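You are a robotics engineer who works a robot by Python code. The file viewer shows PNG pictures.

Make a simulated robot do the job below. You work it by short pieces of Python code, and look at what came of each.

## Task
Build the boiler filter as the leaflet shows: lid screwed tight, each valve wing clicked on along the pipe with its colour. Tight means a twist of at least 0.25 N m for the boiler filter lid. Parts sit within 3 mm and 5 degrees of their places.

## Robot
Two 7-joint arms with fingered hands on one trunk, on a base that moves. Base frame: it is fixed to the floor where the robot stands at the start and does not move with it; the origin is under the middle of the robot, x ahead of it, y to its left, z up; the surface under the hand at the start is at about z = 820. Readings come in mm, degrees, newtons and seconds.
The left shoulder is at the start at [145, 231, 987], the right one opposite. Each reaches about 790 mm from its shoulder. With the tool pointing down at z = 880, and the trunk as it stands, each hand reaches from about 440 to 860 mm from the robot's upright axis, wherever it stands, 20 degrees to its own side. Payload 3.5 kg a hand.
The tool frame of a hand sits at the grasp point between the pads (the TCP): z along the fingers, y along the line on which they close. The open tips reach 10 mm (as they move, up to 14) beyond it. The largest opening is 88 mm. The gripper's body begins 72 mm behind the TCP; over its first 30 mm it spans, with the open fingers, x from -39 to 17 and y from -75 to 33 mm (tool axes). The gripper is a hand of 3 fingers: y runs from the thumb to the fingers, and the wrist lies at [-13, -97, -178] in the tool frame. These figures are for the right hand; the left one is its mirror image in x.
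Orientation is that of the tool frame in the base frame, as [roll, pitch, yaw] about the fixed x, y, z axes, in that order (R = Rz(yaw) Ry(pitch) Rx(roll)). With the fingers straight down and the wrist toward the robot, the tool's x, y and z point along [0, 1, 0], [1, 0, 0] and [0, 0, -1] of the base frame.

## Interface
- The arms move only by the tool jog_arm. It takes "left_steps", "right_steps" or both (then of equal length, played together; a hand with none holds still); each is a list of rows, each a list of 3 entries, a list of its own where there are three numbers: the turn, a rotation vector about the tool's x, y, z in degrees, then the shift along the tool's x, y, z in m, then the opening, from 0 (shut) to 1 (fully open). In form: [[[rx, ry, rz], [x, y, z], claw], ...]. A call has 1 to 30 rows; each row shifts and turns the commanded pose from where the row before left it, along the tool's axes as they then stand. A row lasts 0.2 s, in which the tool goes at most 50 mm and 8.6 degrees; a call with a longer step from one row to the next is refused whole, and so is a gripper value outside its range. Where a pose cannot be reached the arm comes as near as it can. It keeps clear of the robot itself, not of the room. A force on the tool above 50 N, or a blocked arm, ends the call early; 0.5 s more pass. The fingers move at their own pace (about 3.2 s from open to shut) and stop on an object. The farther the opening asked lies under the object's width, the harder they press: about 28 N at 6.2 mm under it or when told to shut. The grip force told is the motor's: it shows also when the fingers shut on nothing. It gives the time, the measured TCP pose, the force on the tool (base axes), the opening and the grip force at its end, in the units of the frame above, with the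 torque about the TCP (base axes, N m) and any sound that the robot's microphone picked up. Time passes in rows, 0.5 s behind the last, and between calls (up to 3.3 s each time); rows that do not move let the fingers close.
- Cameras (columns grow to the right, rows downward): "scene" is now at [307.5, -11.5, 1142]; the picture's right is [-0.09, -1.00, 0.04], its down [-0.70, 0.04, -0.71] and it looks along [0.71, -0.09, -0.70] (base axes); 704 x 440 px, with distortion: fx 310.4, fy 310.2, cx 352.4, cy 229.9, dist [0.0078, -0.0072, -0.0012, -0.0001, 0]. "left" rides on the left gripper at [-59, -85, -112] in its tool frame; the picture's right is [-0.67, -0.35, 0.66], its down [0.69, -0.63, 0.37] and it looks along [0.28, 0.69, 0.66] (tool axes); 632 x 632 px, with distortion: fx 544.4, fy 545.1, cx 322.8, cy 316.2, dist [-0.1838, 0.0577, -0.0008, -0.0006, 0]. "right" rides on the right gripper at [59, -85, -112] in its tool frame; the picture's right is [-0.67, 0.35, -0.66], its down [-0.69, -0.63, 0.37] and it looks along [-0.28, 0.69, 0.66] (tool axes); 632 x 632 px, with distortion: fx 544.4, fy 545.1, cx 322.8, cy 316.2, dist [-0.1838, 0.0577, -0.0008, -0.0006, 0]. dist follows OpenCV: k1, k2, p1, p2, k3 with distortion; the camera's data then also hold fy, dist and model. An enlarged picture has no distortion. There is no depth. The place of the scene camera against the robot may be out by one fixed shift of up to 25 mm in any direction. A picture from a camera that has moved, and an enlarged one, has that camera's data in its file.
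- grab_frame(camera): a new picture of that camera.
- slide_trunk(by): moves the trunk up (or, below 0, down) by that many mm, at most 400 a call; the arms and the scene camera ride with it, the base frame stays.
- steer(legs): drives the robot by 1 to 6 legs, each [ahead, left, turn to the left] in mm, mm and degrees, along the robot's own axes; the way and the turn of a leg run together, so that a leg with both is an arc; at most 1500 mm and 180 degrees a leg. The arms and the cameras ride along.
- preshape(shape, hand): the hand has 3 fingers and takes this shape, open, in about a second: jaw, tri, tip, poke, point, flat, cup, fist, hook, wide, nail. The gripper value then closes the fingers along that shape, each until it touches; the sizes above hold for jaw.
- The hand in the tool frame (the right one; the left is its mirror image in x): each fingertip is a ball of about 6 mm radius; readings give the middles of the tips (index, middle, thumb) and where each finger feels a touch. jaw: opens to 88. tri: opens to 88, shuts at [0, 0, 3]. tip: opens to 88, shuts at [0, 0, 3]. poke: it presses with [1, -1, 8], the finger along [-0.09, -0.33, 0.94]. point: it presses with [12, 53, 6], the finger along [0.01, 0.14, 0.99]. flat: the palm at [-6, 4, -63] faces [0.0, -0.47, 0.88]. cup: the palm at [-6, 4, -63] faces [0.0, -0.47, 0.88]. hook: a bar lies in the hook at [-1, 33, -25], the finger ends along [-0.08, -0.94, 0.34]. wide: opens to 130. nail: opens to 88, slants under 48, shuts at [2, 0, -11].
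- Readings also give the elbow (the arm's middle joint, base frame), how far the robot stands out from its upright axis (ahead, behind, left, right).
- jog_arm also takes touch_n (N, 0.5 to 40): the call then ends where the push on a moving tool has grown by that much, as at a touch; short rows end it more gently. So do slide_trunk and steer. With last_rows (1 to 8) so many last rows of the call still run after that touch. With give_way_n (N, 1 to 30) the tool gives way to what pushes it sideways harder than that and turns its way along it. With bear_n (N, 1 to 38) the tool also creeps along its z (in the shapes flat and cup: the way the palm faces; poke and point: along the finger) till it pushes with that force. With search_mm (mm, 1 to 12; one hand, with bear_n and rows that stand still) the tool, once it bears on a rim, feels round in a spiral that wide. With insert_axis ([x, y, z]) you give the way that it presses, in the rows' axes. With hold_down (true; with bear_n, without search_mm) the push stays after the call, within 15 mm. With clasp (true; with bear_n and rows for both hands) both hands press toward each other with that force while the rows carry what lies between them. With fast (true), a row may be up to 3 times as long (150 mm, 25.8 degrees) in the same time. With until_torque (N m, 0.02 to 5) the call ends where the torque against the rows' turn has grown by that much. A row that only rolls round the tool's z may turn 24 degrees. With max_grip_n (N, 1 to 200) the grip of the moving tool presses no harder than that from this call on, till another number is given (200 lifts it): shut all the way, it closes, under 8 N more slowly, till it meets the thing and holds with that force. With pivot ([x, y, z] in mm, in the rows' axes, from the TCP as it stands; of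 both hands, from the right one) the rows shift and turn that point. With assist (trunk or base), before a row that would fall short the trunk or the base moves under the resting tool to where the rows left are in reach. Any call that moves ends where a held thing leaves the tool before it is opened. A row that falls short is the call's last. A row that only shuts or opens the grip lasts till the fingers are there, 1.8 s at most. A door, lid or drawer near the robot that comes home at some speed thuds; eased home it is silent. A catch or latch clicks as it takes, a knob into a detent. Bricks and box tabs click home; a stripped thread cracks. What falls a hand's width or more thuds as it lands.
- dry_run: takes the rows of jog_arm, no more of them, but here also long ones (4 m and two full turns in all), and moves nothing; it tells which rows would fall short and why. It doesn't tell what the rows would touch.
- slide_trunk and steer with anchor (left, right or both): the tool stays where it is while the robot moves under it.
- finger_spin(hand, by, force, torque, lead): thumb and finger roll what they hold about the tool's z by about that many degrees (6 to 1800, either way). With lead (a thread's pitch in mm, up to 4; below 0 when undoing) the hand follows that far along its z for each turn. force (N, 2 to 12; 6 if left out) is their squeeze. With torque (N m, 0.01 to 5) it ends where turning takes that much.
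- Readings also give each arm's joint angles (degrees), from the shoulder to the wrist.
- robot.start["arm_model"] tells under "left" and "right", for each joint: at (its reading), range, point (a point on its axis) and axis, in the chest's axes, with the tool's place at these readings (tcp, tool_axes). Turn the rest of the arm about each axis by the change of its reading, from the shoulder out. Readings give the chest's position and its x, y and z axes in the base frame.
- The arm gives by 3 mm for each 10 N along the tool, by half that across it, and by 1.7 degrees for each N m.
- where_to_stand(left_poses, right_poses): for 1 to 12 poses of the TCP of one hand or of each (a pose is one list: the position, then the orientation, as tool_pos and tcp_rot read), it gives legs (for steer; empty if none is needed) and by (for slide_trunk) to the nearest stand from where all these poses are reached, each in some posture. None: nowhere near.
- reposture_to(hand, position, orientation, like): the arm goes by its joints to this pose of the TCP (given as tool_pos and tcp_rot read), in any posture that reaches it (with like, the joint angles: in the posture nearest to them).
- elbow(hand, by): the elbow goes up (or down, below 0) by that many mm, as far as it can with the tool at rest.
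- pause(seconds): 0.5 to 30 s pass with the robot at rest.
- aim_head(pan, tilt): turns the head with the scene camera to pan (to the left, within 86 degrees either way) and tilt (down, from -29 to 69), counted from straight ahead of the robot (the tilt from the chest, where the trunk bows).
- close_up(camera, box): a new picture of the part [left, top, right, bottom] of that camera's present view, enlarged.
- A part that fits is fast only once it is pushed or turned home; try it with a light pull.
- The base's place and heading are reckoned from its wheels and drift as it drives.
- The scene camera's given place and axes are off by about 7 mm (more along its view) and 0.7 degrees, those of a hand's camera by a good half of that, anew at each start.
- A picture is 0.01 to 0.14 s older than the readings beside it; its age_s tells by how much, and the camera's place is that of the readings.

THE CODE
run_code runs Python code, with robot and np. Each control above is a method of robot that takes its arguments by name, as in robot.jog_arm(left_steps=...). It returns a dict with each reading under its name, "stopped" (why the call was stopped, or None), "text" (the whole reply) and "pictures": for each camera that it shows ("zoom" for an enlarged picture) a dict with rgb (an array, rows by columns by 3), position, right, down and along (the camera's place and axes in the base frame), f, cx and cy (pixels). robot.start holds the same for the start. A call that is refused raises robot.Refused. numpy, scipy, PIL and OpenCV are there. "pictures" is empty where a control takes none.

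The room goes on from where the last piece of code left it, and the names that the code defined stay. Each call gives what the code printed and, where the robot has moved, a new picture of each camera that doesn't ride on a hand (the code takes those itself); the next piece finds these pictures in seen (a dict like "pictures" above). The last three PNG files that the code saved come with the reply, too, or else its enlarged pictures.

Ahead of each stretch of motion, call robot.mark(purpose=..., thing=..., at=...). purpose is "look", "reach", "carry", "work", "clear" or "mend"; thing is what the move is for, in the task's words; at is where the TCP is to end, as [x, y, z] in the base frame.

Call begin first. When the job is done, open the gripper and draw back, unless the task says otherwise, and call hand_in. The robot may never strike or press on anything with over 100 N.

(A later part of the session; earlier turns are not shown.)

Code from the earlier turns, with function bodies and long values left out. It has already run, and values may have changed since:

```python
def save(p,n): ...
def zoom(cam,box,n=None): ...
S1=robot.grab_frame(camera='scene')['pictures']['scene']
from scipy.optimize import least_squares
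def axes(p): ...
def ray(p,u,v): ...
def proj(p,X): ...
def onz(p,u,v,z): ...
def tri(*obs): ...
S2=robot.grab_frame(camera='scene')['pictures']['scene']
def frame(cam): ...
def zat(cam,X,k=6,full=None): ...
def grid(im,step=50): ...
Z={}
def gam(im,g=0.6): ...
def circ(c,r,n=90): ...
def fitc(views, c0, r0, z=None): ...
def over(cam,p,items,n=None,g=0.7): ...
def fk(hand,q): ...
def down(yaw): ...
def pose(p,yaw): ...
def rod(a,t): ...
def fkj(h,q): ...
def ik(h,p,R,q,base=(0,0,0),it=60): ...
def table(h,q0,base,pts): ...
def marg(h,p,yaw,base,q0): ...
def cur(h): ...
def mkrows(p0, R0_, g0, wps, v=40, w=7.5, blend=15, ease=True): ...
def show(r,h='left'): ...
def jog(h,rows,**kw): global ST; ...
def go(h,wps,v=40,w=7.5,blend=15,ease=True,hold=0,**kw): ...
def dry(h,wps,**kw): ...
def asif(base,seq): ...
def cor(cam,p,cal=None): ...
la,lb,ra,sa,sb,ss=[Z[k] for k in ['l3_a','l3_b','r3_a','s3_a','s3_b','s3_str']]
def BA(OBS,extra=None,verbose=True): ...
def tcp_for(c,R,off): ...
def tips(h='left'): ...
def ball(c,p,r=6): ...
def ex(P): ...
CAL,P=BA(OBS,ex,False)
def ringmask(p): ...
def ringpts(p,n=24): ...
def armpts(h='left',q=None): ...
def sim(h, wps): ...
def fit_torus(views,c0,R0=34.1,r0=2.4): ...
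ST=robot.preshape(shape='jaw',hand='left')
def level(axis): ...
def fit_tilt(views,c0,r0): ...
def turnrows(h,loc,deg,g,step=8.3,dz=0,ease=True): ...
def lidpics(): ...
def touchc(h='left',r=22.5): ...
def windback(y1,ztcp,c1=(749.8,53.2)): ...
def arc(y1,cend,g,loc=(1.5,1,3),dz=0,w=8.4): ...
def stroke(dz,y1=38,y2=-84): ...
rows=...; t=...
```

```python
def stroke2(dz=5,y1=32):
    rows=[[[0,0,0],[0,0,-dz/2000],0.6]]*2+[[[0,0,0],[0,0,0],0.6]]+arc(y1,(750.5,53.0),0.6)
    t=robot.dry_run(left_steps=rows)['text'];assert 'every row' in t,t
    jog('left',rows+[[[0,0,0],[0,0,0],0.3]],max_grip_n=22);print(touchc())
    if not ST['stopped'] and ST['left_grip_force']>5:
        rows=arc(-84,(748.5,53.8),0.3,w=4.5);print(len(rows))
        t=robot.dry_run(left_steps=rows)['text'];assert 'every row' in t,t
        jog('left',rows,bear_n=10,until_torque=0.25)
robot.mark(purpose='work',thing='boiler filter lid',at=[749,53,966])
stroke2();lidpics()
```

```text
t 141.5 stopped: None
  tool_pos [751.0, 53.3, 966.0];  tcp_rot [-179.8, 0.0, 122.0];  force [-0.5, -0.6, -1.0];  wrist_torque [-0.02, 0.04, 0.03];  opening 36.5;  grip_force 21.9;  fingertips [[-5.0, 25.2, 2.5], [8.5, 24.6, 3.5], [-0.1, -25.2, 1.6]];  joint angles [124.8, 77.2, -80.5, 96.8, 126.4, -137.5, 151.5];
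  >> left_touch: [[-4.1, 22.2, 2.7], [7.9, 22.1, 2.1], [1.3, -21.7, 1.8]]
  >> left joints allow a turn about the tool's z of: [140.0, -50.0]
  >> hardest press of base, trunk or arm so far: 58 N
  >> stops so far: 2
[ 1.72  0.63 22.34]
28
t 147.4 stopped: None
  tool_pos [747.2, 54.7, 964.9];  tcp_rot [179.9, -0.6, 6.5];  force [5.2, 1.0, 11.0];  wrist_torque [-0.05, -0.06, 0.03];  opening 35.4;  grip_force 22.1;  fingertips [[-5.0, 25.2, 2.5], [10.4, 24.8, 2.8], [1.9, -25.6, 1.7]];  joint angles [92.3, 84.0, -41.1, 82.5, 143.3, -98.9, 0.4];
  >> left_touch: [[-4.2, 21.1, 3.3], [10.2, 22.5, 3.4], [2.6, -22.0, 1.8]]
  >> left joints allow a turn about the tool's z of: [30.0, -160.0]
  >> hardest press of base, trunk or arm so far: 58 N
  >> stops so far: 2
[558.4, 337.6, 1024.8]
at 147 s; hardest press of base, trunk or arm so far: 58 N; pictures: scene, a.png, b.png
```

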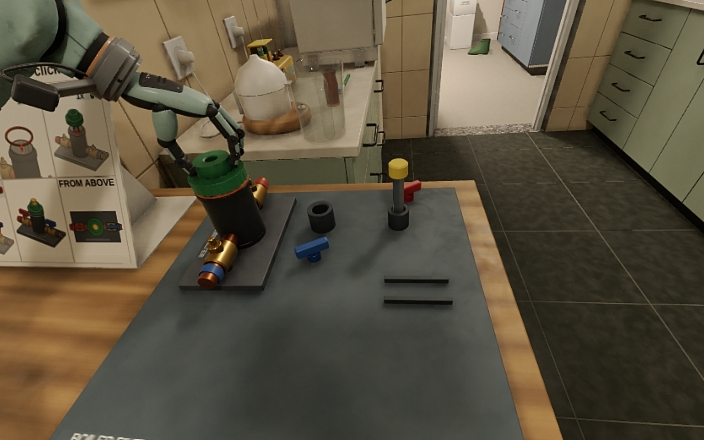

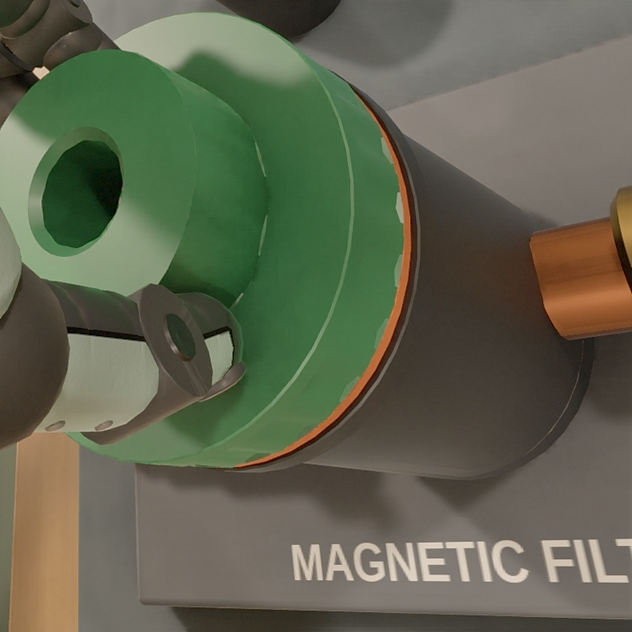

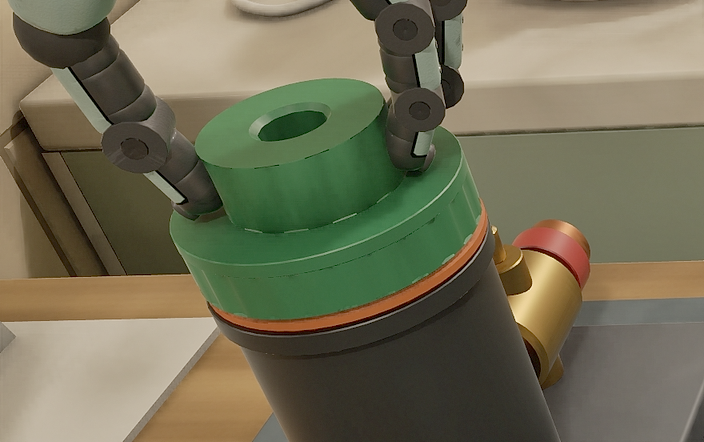

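```python
robot.mark(purpose='work',thing='boiler filter lid',at=[749,53,965])
stroke2();lidpics()
```

```text
t 152.7 stopped: None
  tool_pos [749.9, 51.6, 965.1];  tcp_rot [-179.6, -0.4, 121.5];  force [2.0, -0.1, 1.0];  wrist_torque [0.01, -0.04, 0.03];  opening 35.6;  grip_force 15.6;  fingertips [[-6.0, 26.1, 3.5], [9.3, 26.7, 2.7], [-1.1, -24.3, 1.0]];  joint angles [124.6, 76.8, -80.1, 96.3, 126.6, -137.6, 150.9];
  >> left_touch: [[-5.2, 23.6, 2.8], [7.8, 23.2, 3.1], [-0.5, -20.7, 2.0]]
  >> left joints allow a turn about the tool's z of: [140.0, -50.0]
  >> hardest press of base, trunk or arm so far: 58 N
  >> stops so far: 2
[ 0.64  1.82 22.55]
28
t 158.6 stopped: None
  tool_pos [745.9, 55.1, 963.0];  tcp_rot [179.5, -0.3, 6.3];  force [2.5, 3.3, 10.7];  wrist_torque [0.08, -0.01, 0.08];  opening 35.6;  grip_force 21.5;  fingertips [[-5.4, 24.7, 2.8], [10.2, 26.5, 2.8], [0.7, -25.5, 2.5]];  joint angles [91.6, 83.8, -40.3, 82.5, 143.4, -99.0, 0.4];
  >> left_touch: [[-3.9, 21.8, 2.7], [8.4, 23.4, 3.7], [2.0, -20.2, 1.7]]
  >> left joints allow a turn about the tool's z of: [30.0, -160.0]
  >> hardest press of base, trunk or arm so far: 58 N
  >> stops so far: 2
[558.5, 337.6, 1022.4]
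at 159 s; hardest press of base, trunk or arm so far: 58 N; pictures: scene, a.png, b.png
```

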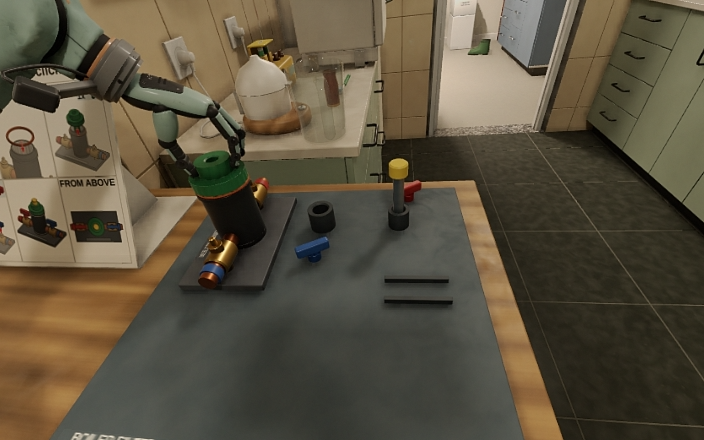

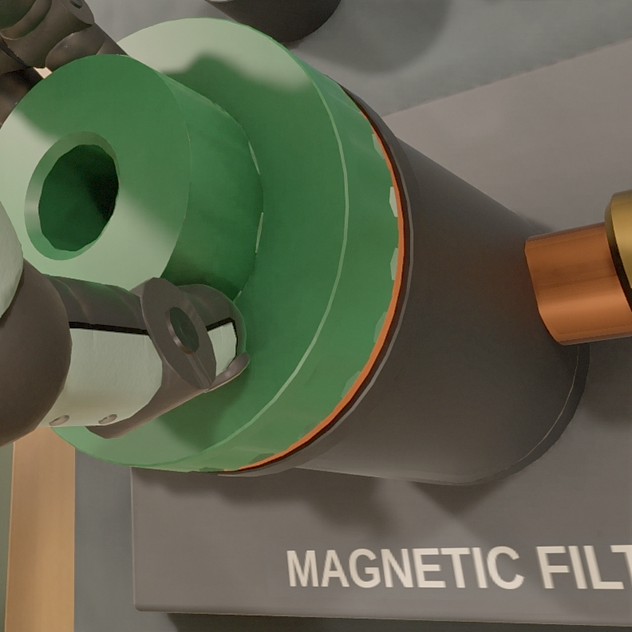

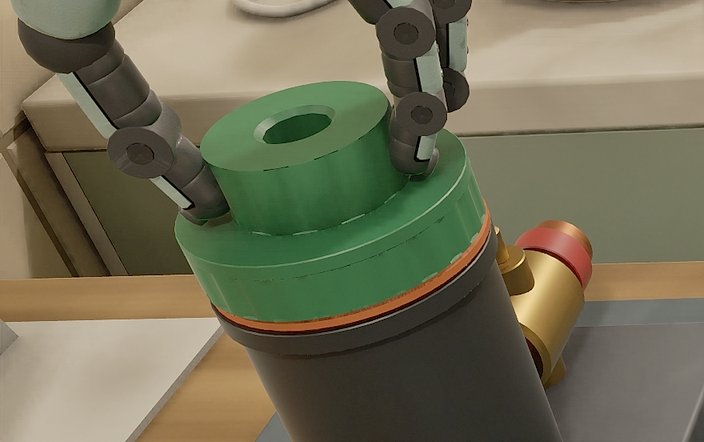

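```python
robot.mark(purpose='work',thing='boiler filter lid',at=[749,53,964])
stroke2(5.5);lidpics()
```

```text
t 163.9 stopped: None
  tool_pos [751.8, 50.0, 964.9];  tcp_rot [-179.8, -0.5, 121.6];  force [2.3, -2.0, 0.5];  wrist_torque [0.01, 0.0, -0.04];  opening 37.1;  grip_force 15.2;  fingertips [[-6.4, 25.2, 3.1], [10.0, 27.9, 3.5], [-1.1, -24.0, 1.6]];  joint angles [124.5, 76.2, -80.2, 95.7, 126.6, -137.9, 151.1];
  >> left_touch: [[-4.6, 23.5, 3.1], [9.0, 24.3, 3.0], [1.0, -19.1, 2.0]]
  >> left joints allow a turn about the tool's z of: [140.0, -50.0]
  >> hardest press of base, trunk or arm so far: 58 N
  >> stops so far: 2
[ 3.44  2.89 22.12]
28
t 168.9 stopped: stopped in row 20 (left hand): the torque grew by the amount asked; the commanded pose is now the measured one
  tool_pos [745.6, 52.1, 964.2];  tcp_rot [179.6, -0.1, 42.3];  force [-3.1, -2.4, 1.8];  wrist_torque [0.02, 0.04, 0.29];  opening 34.7;  grip_force 21.9;  fingertips [[-4.1, 24.5, 3.2], [9.0, 26.2, 2.4], [-2.0, -23.8, 0.9]];  joint angles [94.6, 90.4, -46.2, 98.4, 119.8, -87.5, 40.8];
  >> left_touch: [[-2.4, 20.9, 2.7], [9.1, 23.3, 2.8], [0.3, -21.6, 1.7]]
  >> left joints allow a turn about the tool's z of: [60.0, -130.0]
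  >> hardest press of base, trunk or arm so far: 58 N
  >> stops so far: 2
  >> stopped in row 20 (left hand): the torque grew by the amount asked; the commanded pose is now the measured one
[540.2, 358.6, 1038.5]
at 169 s; hardest press of base, trunk or arm so far: 58 N; pictures: scene, a.png, b.png
```

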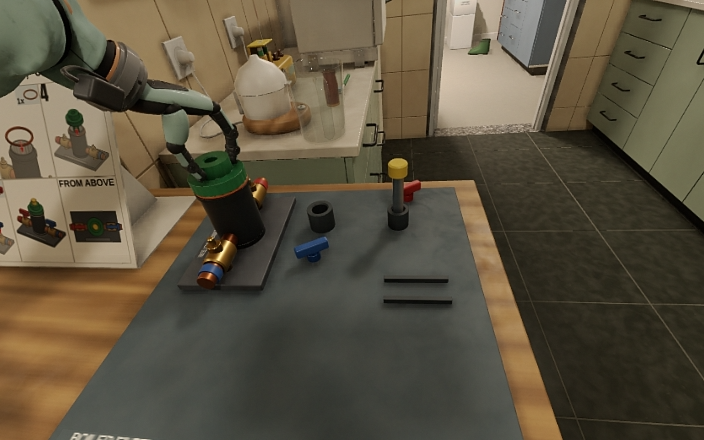

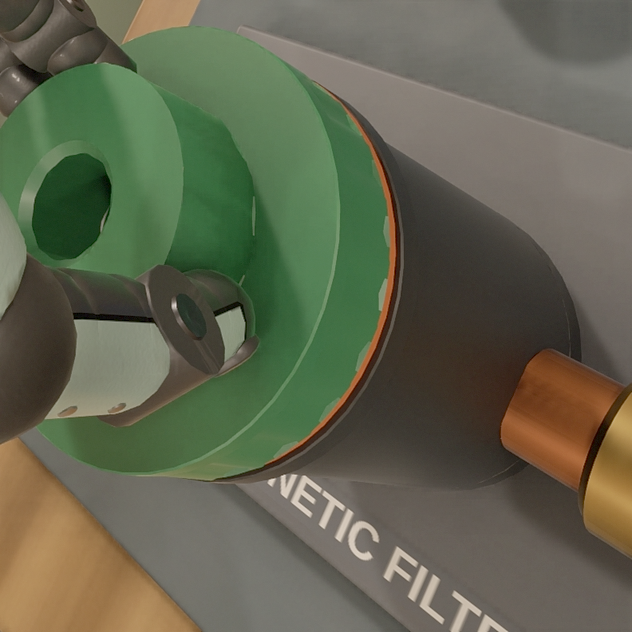

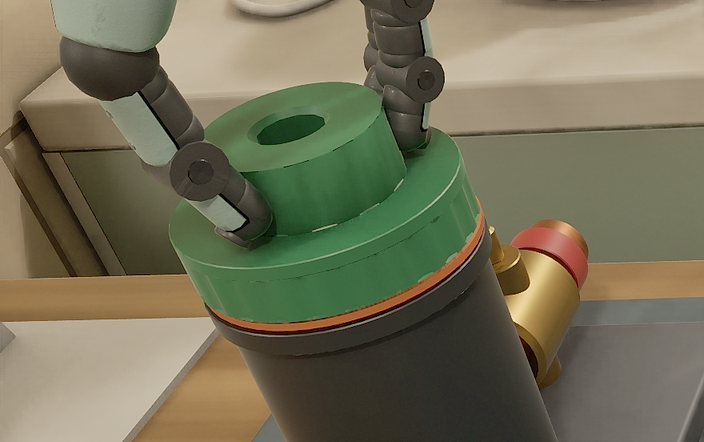

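```python
rows=[[[0,0,0],[0,0,0],0.3]]*2+turnrows('left',[2,.5,3],-20,0.3,step=1.25,ease=False)
jog('left',rows,bear_n=10,until_torque=0.17);lidpics()
```

```text
t 172.8 stopped: stopped in row 10 (left hand): the torque grew by the amount asked; the commanded pose is now the measured one
  tool_pos [743.9, 51.9, 963.7];  tcp_rot [179.7, 0.1, 34.0];  force [-3.7, -2.0, 3.6];  wrist_torque [0.11, 0.05, 0.39];  opening 34.6;  grip_force 22.3;  fingertips [[-4.7, 22.0, 2.9], [9.0, 25.9, 3.1], [-0.9, -24.4, 1.0]];  joint angles [92.8, 89.8, -44.3, 95.8, 124.9, -87.3, 30.1];
  >> left_touch: [[-4.6, 19.0, 2.8], [8.5, 22.9, 2.8], [1.3, -20.7, 2.1]]
  >> left joints allow a turn about the tool's z of: [60.0, -130.0]
  >> hardest press of base, trunk or arm so far: 58 N
  >> stops so far: 2
  >> stopped in row 10 (left hand): the torque grew by the amount asked; the commanded pose is now the measured one
[543.5, 361.9, 1036.5]
at 173 s; hardest press of base, trunk or arm so far: 58 N; pictures: scene, a.png, b.png
```

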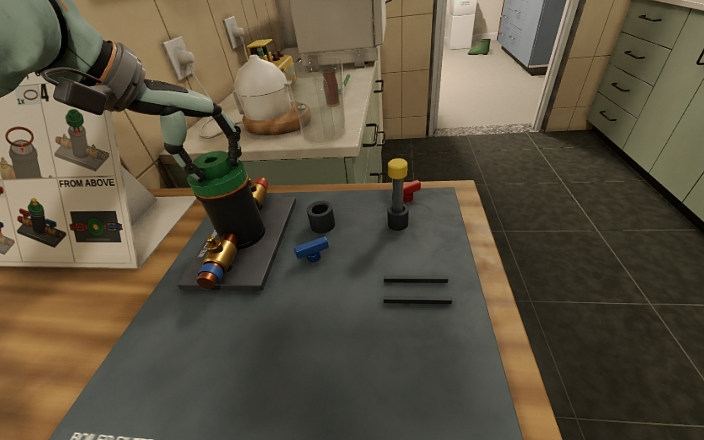

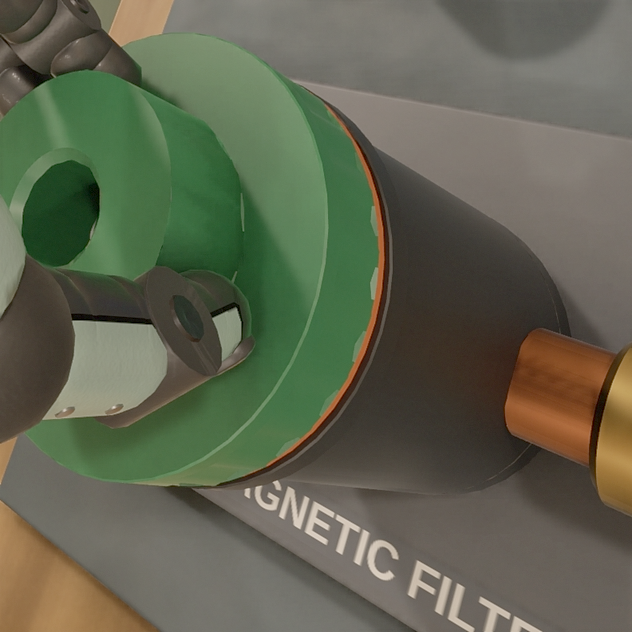

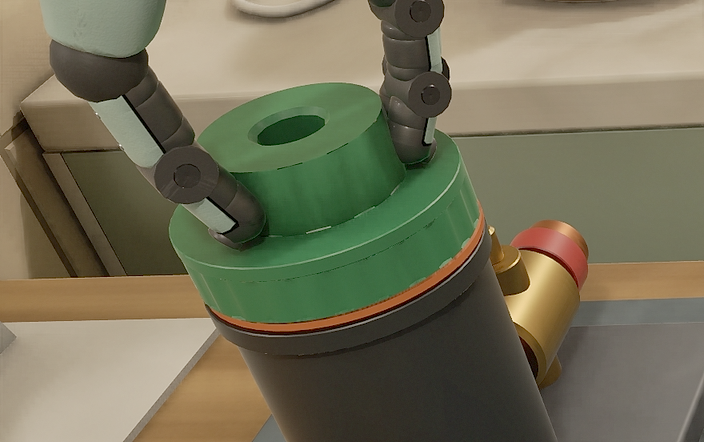

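```python
mv=[('left',Z['l5_mag'],[(38,240),(100,316),(190,280),(240,165),(200,109)]),('left',Z['l7_b'],[(232,180),(275,210),(350,177),(394,105)]),('scene',ss,[(245,80),(307,110),(369,80)])]
print('cap edge',fitc(mv,[696,-182,937],13))
print('cap bottom',fitc([('left',Z['l5_mag'],[(150,360),(190,370),(260,335),(307,245)]),('left',Z['l7_b'],[(272,257),(310,270),(380,243),(424,175)]),('scene',ss,[(248,155),(307,175),(366,152)])],[696,-182,921],13))
MAG=np.array([696.6,-181.7,938.8]);Rm=down(-48);pm=tcp_for(MAG+[0,0,20],Rm,[1.7,0,0])
p,R=cur('left')
wps=[(p+[0,0,32],R,0.6),(pm+[12,45,35],Rm,0.55),(pm,Rm,0.5)]
sim('left',wps+[(pm-[0,0,25],Rm)])
robot.mark(purpose='clear',thing='boiler filter lid',at=[744,52,996])
jog('left',[[[0,0,0],[0,0,0],0.6]])
rows=mkrows(*cur('left'),0.6,wps,v=28,blend=9);t=robot.dry_run(left_steps=rows)['text'];assert 'every row' in t,t
robot.mark(purpose='reach',thing='magnet rod',at=[float(pm[0]),float(pm[1]),934])
jog('left',rows);print(ST['left_elbow'])
Z['l30']=zoom('left',[300,330,560,590]);Z['s30']=zoom('scene',[340,145,470,235])
over('left',Z['l30'],[circ(MAG,11,40)],'a.png');over('scene',Z['s30'],[circ(MAG,11,40)],'b.png');
```

```text
cap edge (array([ 697.  , -181.43,  937.45,   13.06]), 2.19)
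cap bottom (array([ 697.13, -181.57,  921.34,   12.79]), 2.02)
   [744.  52. 996.] q [ 99.  87. -45.  91. 128. -94.  32.] err 0.0 margin 36 elbow [ 548.  346. 1045.]
   [ 707. -138.  994.] q [115.  59. -57.  84. 110. -98.  62.] err 0.0 margin 39 elbow [ 588.  196. 1057.]
   [ 695. -183.  959.] q [113.  52. -59.  83. 104. -95.  65.] err 0.0 margin 55 elbow [ 590.  162. 1042.]
   [ 695. -183.  934.] q [110.  52. -60.  85. 101. -92.  65.] err 0.0 margin 57 elbow [ 593.  166. 1029.]
t 175.1 stopped: None
  tool_pos [743.5, 53.6, 963.1];  tcp_rot [179.9, 0.0, 34.6];  force [0.4, 0.0, 0.2];  wrist_torque [0.03, 0.02, 0.01];  opening 54.1;  grip_force 0.0;  fingertips [[-4.6, 33.4, 3.3], [8.3, 35.1, 2.4], [-0.3, -33.5, 2.0]];  joint angles [93.0, 90.0, -44.4, 96.3, 124.7, -87.6, 31.3];
  >> left_mean force: [-0.61, -0.53, 0.62]
  >> right_mean force: [-0.02, 0.14, 0.27]
  >> left joints allow a turn about the tool's z of: [60.0, -130.0]
  >> hardest press of base, trunk or arm so far: 58 N
  >> stops so far: 2
t 178.8 stopped: None
  tool_pos [692.0, -182.0, 956.6];  tcp_rot [179.8, 0.0, 40.7];  force [-1.5, -0.2, -0.2];  wrist_torque [-0.01, 0.01, 0.04];  opening 43.7;  grip_force 0.0;  fingertips [[-5.4, 28.7, 2.7], [8.5, 27.7, 3.4], [0.4, -28.8, 2.1]];  joint angles [112.7, 53.2, -58.3, 85.1, 104.3, -94.6, 64.6];
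  >> left joints allow a turn about the tool's z of: [80.0, -100.0]
  >> hardest press of base, trunk or arm so far: 58 N
  >> stops so far: 2
[593.1, 170.9, 1040.1]
at 179 s; hardest press of base, trunk or arm so far: 58 N; pictures: scene, a.png, b.png
```

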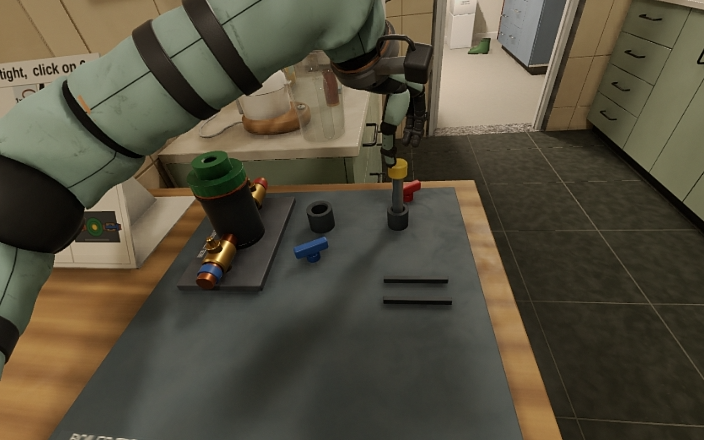

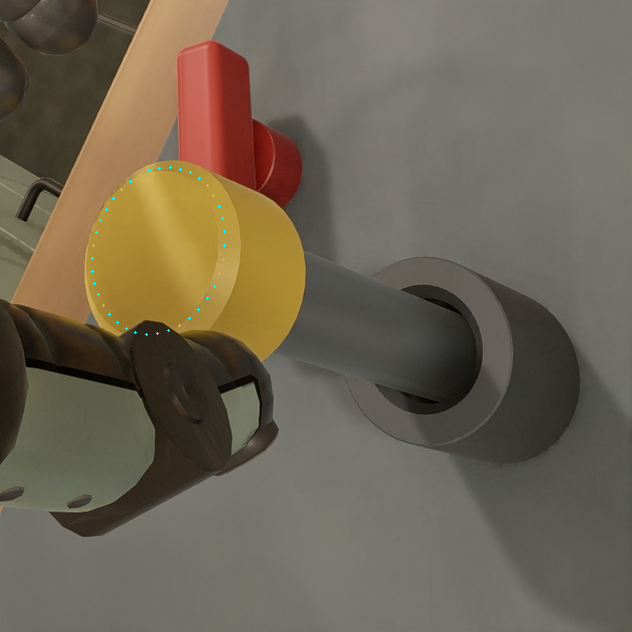

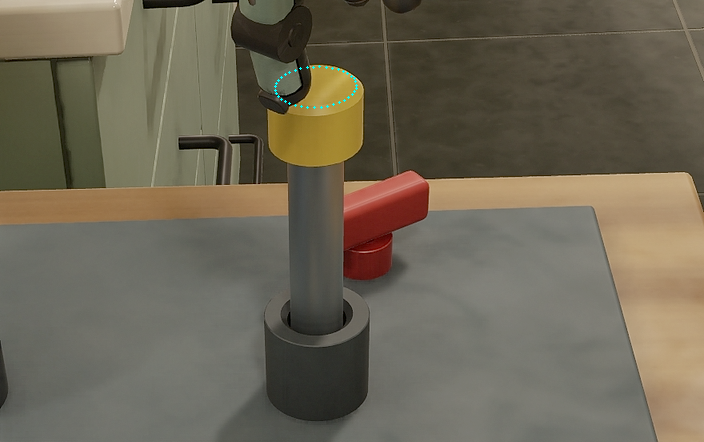

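```python
Z['s30_lid']=zoom('scene',[155,135,290,220],'b.png')
m=onz(cor('left',Z['l30']),155,251,939);print(m)
pm=tcp_for([m[0],m[1],934.5],Rm,[1.7,0,0])
go('left',[(pm+[0,0,10],Rm,0.46),(pm,Rm,0.42)],v=6,blend=3,touch_n=6)
if not ST['stopped']: jog('left',[[[0,0,0],[0,0,0],0.1]]*2,max_grip_n=14)
Z['l31']=zoom('left',[260,310,560,610],'a.png');
```

```text
[ 696.45 -181.31  939.  ]
t 180.4 stopped: None
  tool_pos [697.3, -183.0, 935.7];  tcp_rot [180.0, 0.0, 41.9];  force [0.0, 0.5, -0.3];  wrist_torque [0.03, -0.02, -0.03];  opening 36.5;  grip_force 0.1;  fingertips [[-4.6, 25.6, 3.5], [9.1, 24.0, 3.6], [-0.2, -25.5, 2.9]];  joint angles [110.4, 53.3, -58.9, 86.2, 101.5, -92.8, 65.6];
  >> left joints allow a turn about the tool's z of: [80.0, -100.0]
  >> hardest press of base, trunk or arm so far: 58 N
  >> stops so far: 2
t 181.9 stopped: None
  tool_pos [697.4, -182.9, 935.4];  tcp_rot [180.0, 0.0, 41.9];  force [0.2, -0.4, -0.3];  wrist_torque [0.0, -0.05, 0.0];  opening 17.2;  grip_force 10.2;  fingertips [[-5.1, 12.5, 2.4], [9.6, 15.1, 3.9], [0.2, -15.9, 3.3]];  joint angles [110.4, 53.3, -58.9, 86.2, 101.5, -92.8, 65.6];
  >> left_mean force: [-0.13, 0.11, 0.2]
  >> left_touch: [[-3.5, 9.3, 3.4], [8.8, 10.3, 4.5], [1.3, -13.3, 2.9]]
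  >> right_mean force: [-0.08, -0.04, 0.1]
  >> left joints allow a turn about the tool's z of: [80.0, -100.0]
  >> hardest press of base, trunk or arm so far: 58 N
  >> stops so far: 2
at 182 s; hardest press of base, trunk or arm so far: 58 N; pictures: scene, b.png, a.png
```

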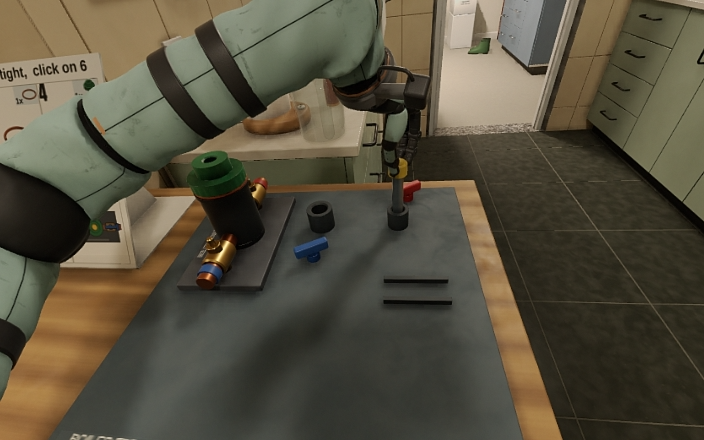

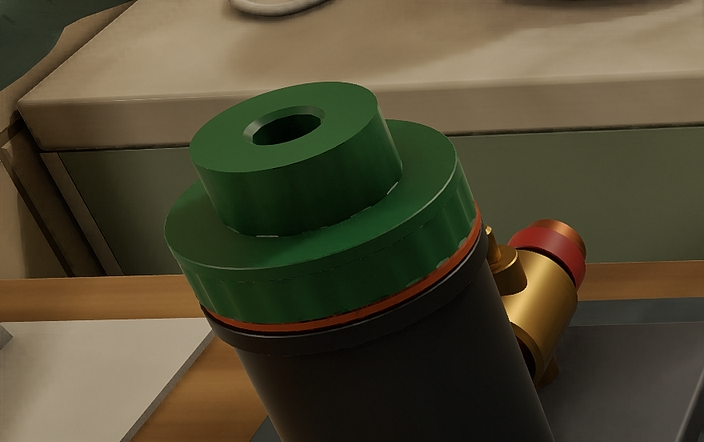

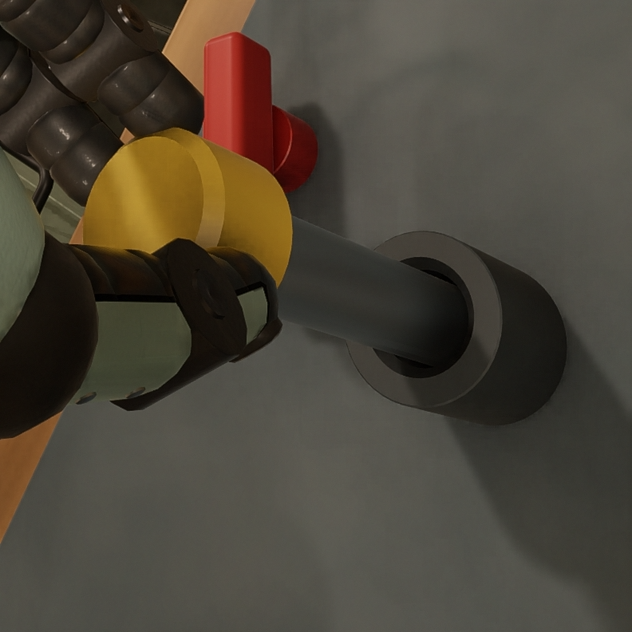

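```python
print(onz(cor('scene',Z['s30_lid']),283,125,972))
p,R=cur('left');Rh=down(-50);ph=tcp_for([748.3,53.5,1094],Rh,[2,-1,0])
wps=[(p+[0,0,55],R,None),(p+[15,70,160],R,None),(ph+[-6,-35,16],Rh,None),(ph,Rh,None)]
sim('left',wps+[(ph-[0,0,110],Rh)])
rows=mkrows(p,R,0.1,wps,v=30,blend=14);t=robot.dry_run(left_steps=rows)['text'];assert 'every row' in t,t
robot.mark(purpose='carry',thing='magnet rod',at=[float(ph[0]),float(ph[1]),986])
jog('left',rows+[[[0,0,0],[0,0,0],0.1]]);print(ST['left_elbow'])
Z['l32']=zoom('left',[280,310,580,610],'a.png');Z['s32']=zoom('scene',[100,30,300,190],'b.png');Z['s32b']=zoom('scene',[147,115,265,189],'c.png')
```

```text
[755.33  56.01 972.  ]
   [ 697. -183.  990.] q [117.  51. -58.  78. 107. -98.  63.] err 0.0 margin 53 elbow [ 588.  153. 1057.]
   [ 712. -113. 1095.] q [ 126.   58.  -56.   70.  121. -111.   59.] err 0.0 margin 43 elbow [ 574.  182. 1107.]
   [ 741.   16. 1110.] q [ 122.   74.  -51.   73.  132. -116.   48.] err 0.0 margin 32 elbow [ 566.  271. 1098.]
   [ 747.   51. 1094.] q [ 118.   80.  -49.   77.  133. -114.   45.] err 0.0 margin 31 elbow [ 560.  301. 1086.]
   [747.  51. 984.] q [ 98.  88. -46.  94. 123. -92.  39.] err 0.0 margin 32 elbow [ 550.  347. 1043.]
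t 185.8 stopped: None
  tool_pos [746.2, 49.9, 1094.9];  tcp_rot [-180.0, 0.1, 40.4];  force [0.6, -0.3, -2.0];  wrist_torque [-0.04, -0.01, -0.01];  opening 16.0;  grip_force 14.0;  fingertips [[-5.9, 12.7, 2.9], [9.6, 15.1, 3.9], [-0.7, -17.5, 2.0]];  joint angles [118.1, 80.9, -48.8, 78.2, 133.4, -114.6, 45.8];
  >> left_touch: [[-4.1, 10.1, 2.8], [7.9, 11.8, 4.1], [0.2, -12.6, 3.1]]
  >> left joints allow a turn about the tool's z of: [40.0, -110.0]
  >> hardest press of base, trunk or arm so far: 58 N
  >> stops so far: 2
[555.5, 305.8, 1088.6]
at 186 s; hardest press of base, trunk or arm so far: 58 N; pictures: scene, a.png, b.png, c.png
```

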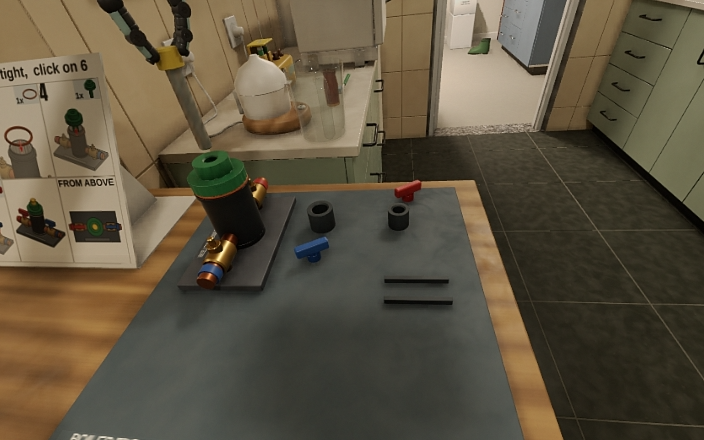

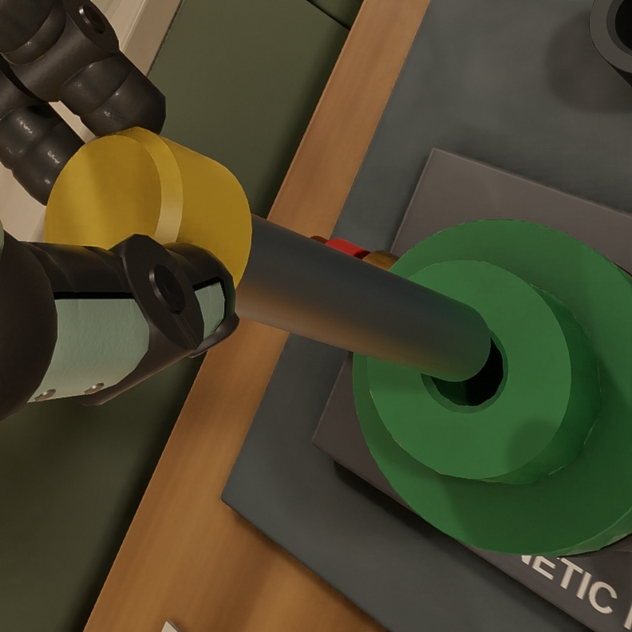

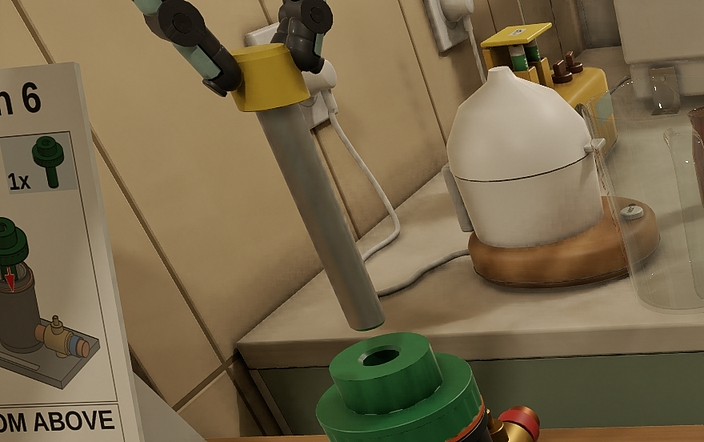

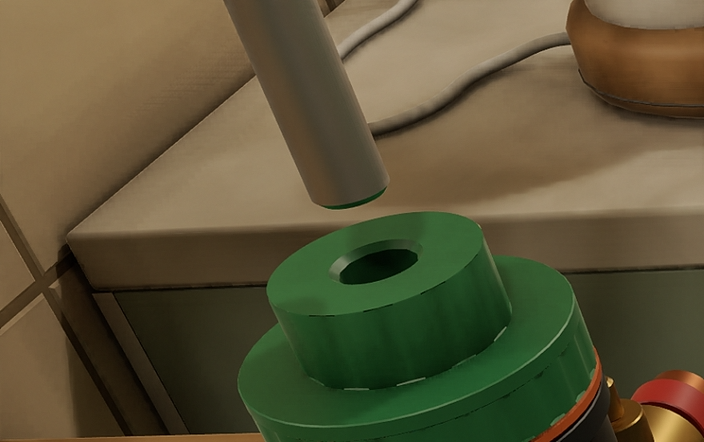

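```python
def fit_cyl(views,z0,x0):
    rays=[ray(cor(cam,p),*pt) for cam,p,pts in views for pt in pts]
    def f(x):
        a=np.array([x[2],x[3],1.]);c=np.array([x[0],x[1],z0]);res=[]
        for o,d in rays:
            m=np.cross(a,d);m/=np.linalg.norm(m);res.append(abs((c-o)@m)-x[4])
        return res
    so=least_squares(f,x0);return so.x,round(float(np.sqrt(np.mean(so.fun**2))),2)
cy=fit_cyl([('left',Z['l32'],[(256,216),(465,304),(240,316),(440,378)]),('scene',Z['s32'],[(256,115),(348,323),(300,108),(383,315)]),('scene',Z['s32b'],[(223,0),(311,195),(317,0),(389,180)])],990,[748,52,0,0,7.5]);print(cy,np.degrees(cy[0][2:4]))
kn=fitc([('left',Z['l32'],[(368,365),(410,274),(470,260),(535,290),(571,370),(545,450),(475,480),(400,445)]),('scene',Z['s32b'],[(266,290),(300,314),(370,310),(440,282),(483,235),(430,211),(350,224),(290,257)])],[748,53,973],23);print(kn)
print(fitc([('left',Z['l32'],[(470,307),(491,340),(480,371),(455,381)]),('scene',Z['s32b'],[(313,201),(335,205),(365,198),(388,183)])],[748,53,990],7.5))
print(tri((cor('left',Z['l32']),465,369),(cor('scene',Z['s32b']),376,262)))
```

```text
(array([743.88,  51.79,   0.03,  -0.01,   7.76]), 0.25) [ 1.82 -0.46]
(array([749.93,  54.5 , 974.43,  22.83]), 0.9)
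(array([743.83,  51.7 , 993.65,   7.84]), 0.81)
(array([749.7,  54.9, 974.1]), [0.5, 0.5])
at 186 s; hardest press of base, trunk or arm so far: 58 N; pictures: none, as the robot has not moved
```

```python
p,R=cur('left');TIPLOC=R.inv().apply(np.array([743.9,51.7,993.6])-p);print(TIPLOC)
R2=level([cy[0][2],cy[0][3],1])*R;p2=tcp_for([749.9,54.5,978],R2,TIPLOC)
go('left',[(p2,R2,None)],v=4.5,hold=1)
Z['l33']=zoom('left',[280,310,580,610],'a.png');Z['s33b']=zoom('scene',[147,115,265,189],'b.png')
```

```text
[ -0.41  -2.86 101.3 ]
t 187.3 stopped: None
  tool_pos [749.3, 55.5, 1078.9];  tcp_rot [178.3, -1.0, 40.3];  force [-0.3, 0.1, -1.5];  wrist_torque [0.0, 0.0, 0.0];  opening 16.0;  grip_force 13.7;  fingertips [[-5.9, 12.7, 2.9], [9.6, 15.1, 3.9], [-0.7, -17.5, 2.0]];  joint angles [113.5, 83.8, -46.9, 82.8, 130.6, -109.3, 43.4];
  >> left_touch: [[-3.1, 9.6, 2.7], [7.9, 11.4, 4.2], [-0.1, -13.3, 2.8]]
  >> left joints allow a turn about the tool's z of: [50.0, -120.0]
  >> hardest press of base, trunk or arm so far: 58 N
  >> stops so far: 2
at 187 s; hardest press of base, trunk or arm so far: 58 N; pictures: scene, a.png, b.png
```

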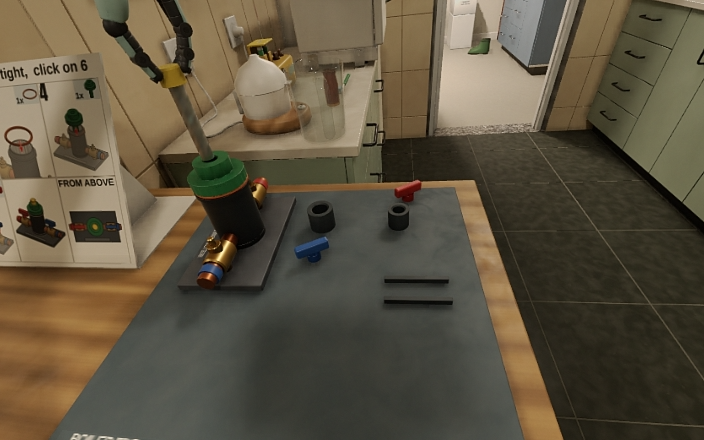

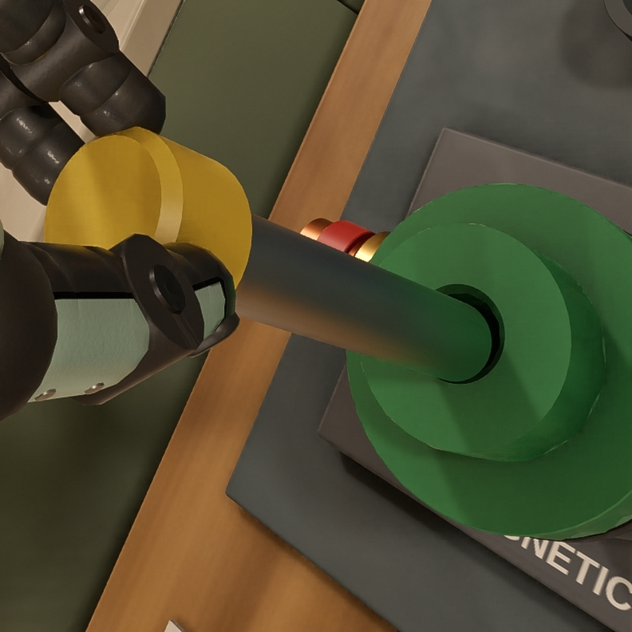

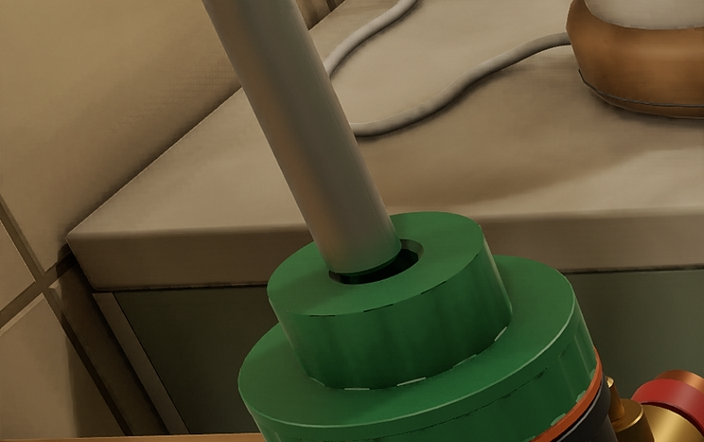

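```python
cy=fit_cyl([('left',Z['l33'],[(256,216),(465,304),(240,316),(440,378)]),('scene',Z['s33b'],[(202,0),(327,268),(298,0),(402,246)])],978,[748,52,0,0,7.5]);print(cy)
kn=fitc([('left',Z['l33'],[(361,360),(400,243),(470,222),(535,255),(571,340),(545,420),(470,456),(400,425)]),('scene',Z['s33b'],[(266,290),(300,314),(370,310),(440,282),(483,235),(430,211),(350,224),(290,257)])],[748,53,973],23);print(kn)
d=kn[0][:2]-cy[0][:2];print(d);assert np.linalg.norm(d)<3.5
p,R=cur('left');q=p+[d[0],d[1],0]
rows=mkrows(p,R,0.1,[(q-[0,0,1],R,None),(q-[0,0,9],R,None)],v=2.2,blend=0,ease=False)+mkrows(q-[0,0,9],R,0.1,[([q[0],q[1],995],R,None)],v=5,ease=False)+mkrows([q[0],q[1],995],R,0.1,[([q[0],q[1],984],R,None)],v=2,ease=False)
jog('left',rows,touch_n=5)
Z['l34']=zoom('left',[260,310,560,610],'a.png');Z['s34b']=zoom('scene',[147,115,265,189],'b.png')
```

```text
(array([747.54,  55.62,   0.01,  -0.  ,   7.88]), 0.13)
(array([747.67,  53.83, 975.47,  22.71]), 1.17)
[ 0.13 -1.79]
t 193.1 stopped: stopped in row 26 (left hand): the force on the tool changed by as much as was asked; the commanded pose now lies on the row's line, as far along as the tool got
  tool_pos [748.7, 52.9, 987.8];  tcp_rot [178.5, -1.0, 40.3];  force [0.0, -0.2, 1.3];  wrist_torque [0.02, 0.04, 0.02];  opening 16.0;  grip_force 14.1;  fingertips [[-5.9, 12.7, 2.9], [9.0, 13.4, 3.9], [-0.7, -17.5, 2.0]];  joint angles [97.1, 89.6, -44.8, 95.9, 122.0, -90.9, 38.9];
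  >> left_touch: [[-4.0, 10.0, 3.9], [8.1, 11.7, 4.0], [-0.4, -13.4, 3.6]]
  >> left joints allow a turn about the tool's z of: [60.0, -130.0]
  >> hardest press of base, trunk or arm so far: 58 N
  >> stops so far: 2
  >> stopped in row 26 (left hand): the force on the tool changed by as much as was asked; the commanded pose now lies on the row's line, as far along as the tool got
at 193 s; hardest press of base, trunk or arm so far: 58 N; pictures: scene, a.png, b.png
```

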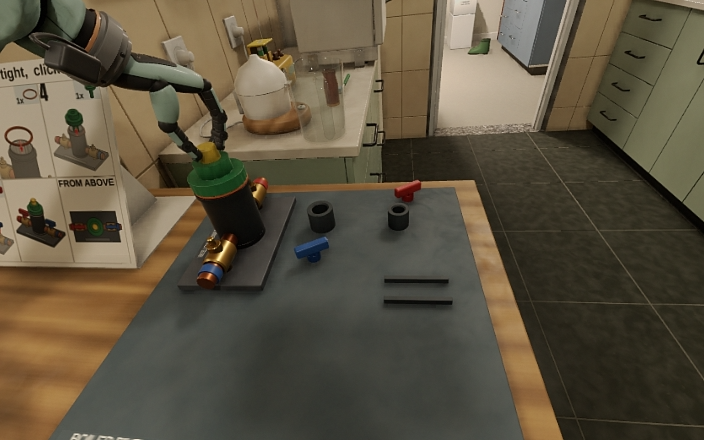

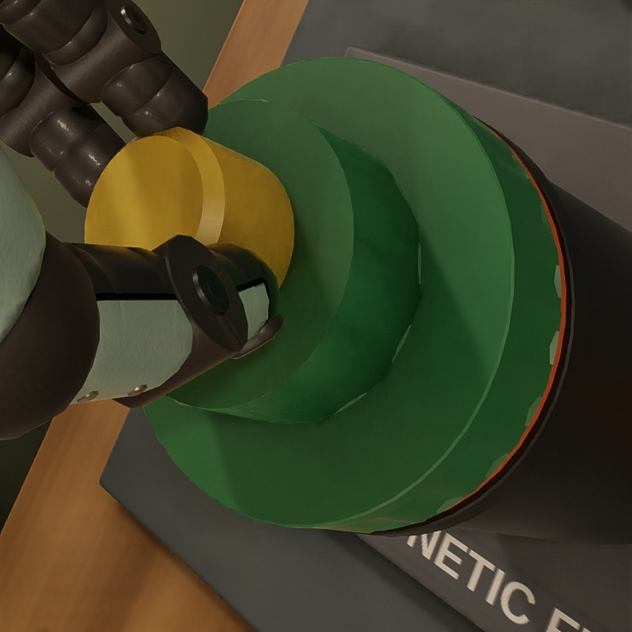

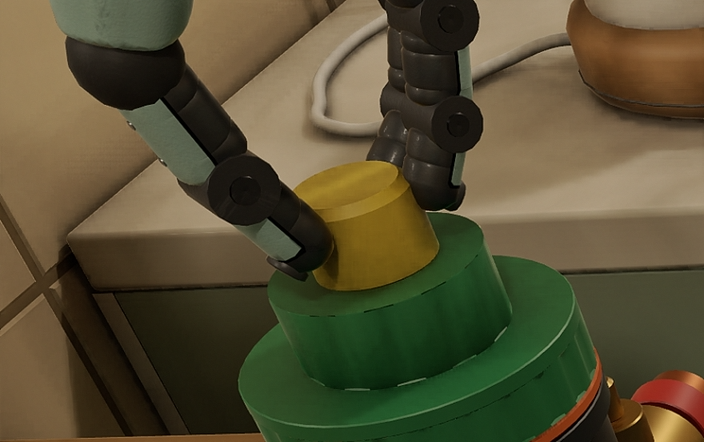

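```python
S35=frame('scene');c=cor('scene',S35);c2=cor('scene',S2)
print('leaflet foot R',onz(c,136,267,823),'L',onz(c2,72,180,823),'top R',P['leaf_tr'],'top L',onz(cor('scene',S1),364,136,1088))
Z['s35_b']=zoom('scene',[254,212,372,286],'a.png');Z['s35_r']=zoom('scene',[349,155,467,229],'b.png');Z['r35']=zoom('right',[0,25,106,131],'c.png')
BW=np.array([671.5,-42,855.]);RW=np.array([756,-222,855.]);BS=np.array([682.3,77.4,900.8]);RS=np.array([813.8,29.5,900.8])
print('blue');sim('left',[([748,53,1020],down(-50)),(BW+[0,10,120],down(0)),(BW-[0,0,4],down(9)),(BW+[-5,10,70],down(0)),([660,30,945],down(-55)),(BS+[0,0,40],down(-110)),(BS+[0,0,10],down(-110)),(BS+[0,0,45],down(-110)),([660,0,960],down(-60)),(RW+[0,0,60],down(21)),(RW-[0,0,4],down(21)),(RW+[10,10,80],down(25)),(RS+[0,-50,50],down(70)),(RS+[0,0,40],down(70)),(RS+[0,0,10],down(70)),(RS+[0,0,50],down(70))])
```

```text
leaflet foot R [760.21 227.57 823.  ] L [908.63 624.49 823.  ] top R [ 886.78  166.96 1088.86] top L [1017.89  539.8  1088.  ]
blue
   [ 748.   53. 1020.] q [ 104.   86.  -46.   89.  127. -100.   41.] err 0.0 margin 37 elbow [ 552.  336. 1053.]
   [672. -32. 975.] q [ 124.   73.  -73.  109.  121. -124.  131.] err 0.0 margin 35 elbow [ 568.  260. 1096.]
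   [672. -42. 851.] q [ 113.   67.  -80.  114.  107. -119.  147.] err 0.0 margin 25 elbow [ 587.  239. 1048.]
   [666. -32. 925.] q [ 119.   73.  -74.  114.  114. -120.  134.] err 0.0 margin 26 elbow [ 575.  264. 1075.]
   [660.  30. 945.] q [ 96.  95. -49. 116. 120. -81.  46.] err 0.0 margin 24 elbow [ 525.  378. 1050.]
   [682.  77. 941.] q [  89.   90.  -45.   90.  162. -104.  -20.] err 0.0 margin 2 elbow [ 542.  362. 1027.]
   [682.  77. 911.] q [ 84.  90. -44.  93. 159. -99. -24.] err 0.0 margin 3 elbow [ 540.  368. 1018.]
   [682.  77. 946.] q [  90.   89.  -45.   90.  162. -105.  -19.] err 0.0 margin 2 elbow [ 543.  361. 1028.]
   [660.   0. 960.] q [102.  89. -52. 112. 122. -84.  44.] err 0.0 margin 7 elbow [ 544.  350. 1051.]
   [ 756. -222.  915.] q [ 126.   20.  -83.   31.  105. -115.  122.] err 0.0 margin 29 elbow [ 520.    0. 1052.]
   [ 756. -222.  851.] q [ 120.   22.  -85.   39.  102. -110.  126.] err 0.0 margin 31 elbow [ 535.   12. 1024.]
   [ 766. -212.  935.] q [ 128.   14.  -83.   15.  105. -115.  115.] err 0.1 margin 13 elbow [ 494.  -26. 1054.]
   [814. -20. 951.] q [ 127.   39.  -92.   34.  138. -152.  172.] err 1.5 margin 0 elbow [ 563.   85. 1076.]
   [814.  30. 941.] q [ 130.   52. -102.   53.  141. -143.  172.] err 1.0 margin 0 elbow [ 574.  151. 1097.]
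   [814.  30. 911.] q [ 127.   53. -102.   56.  138. -138.  172.] err 0.3 margin 0 elbow [ 578.  157. 1086.]
   [814.  30. 951.] q [ 131.   52. -103.   51.  142. -143.  171.] err 0.0 margin 0 elbow [ 571.  148. 1102.]
at 193 s; hardest press of base, trunk or arm so far: 58 N; pictures: a.png, b.png, c.png
```

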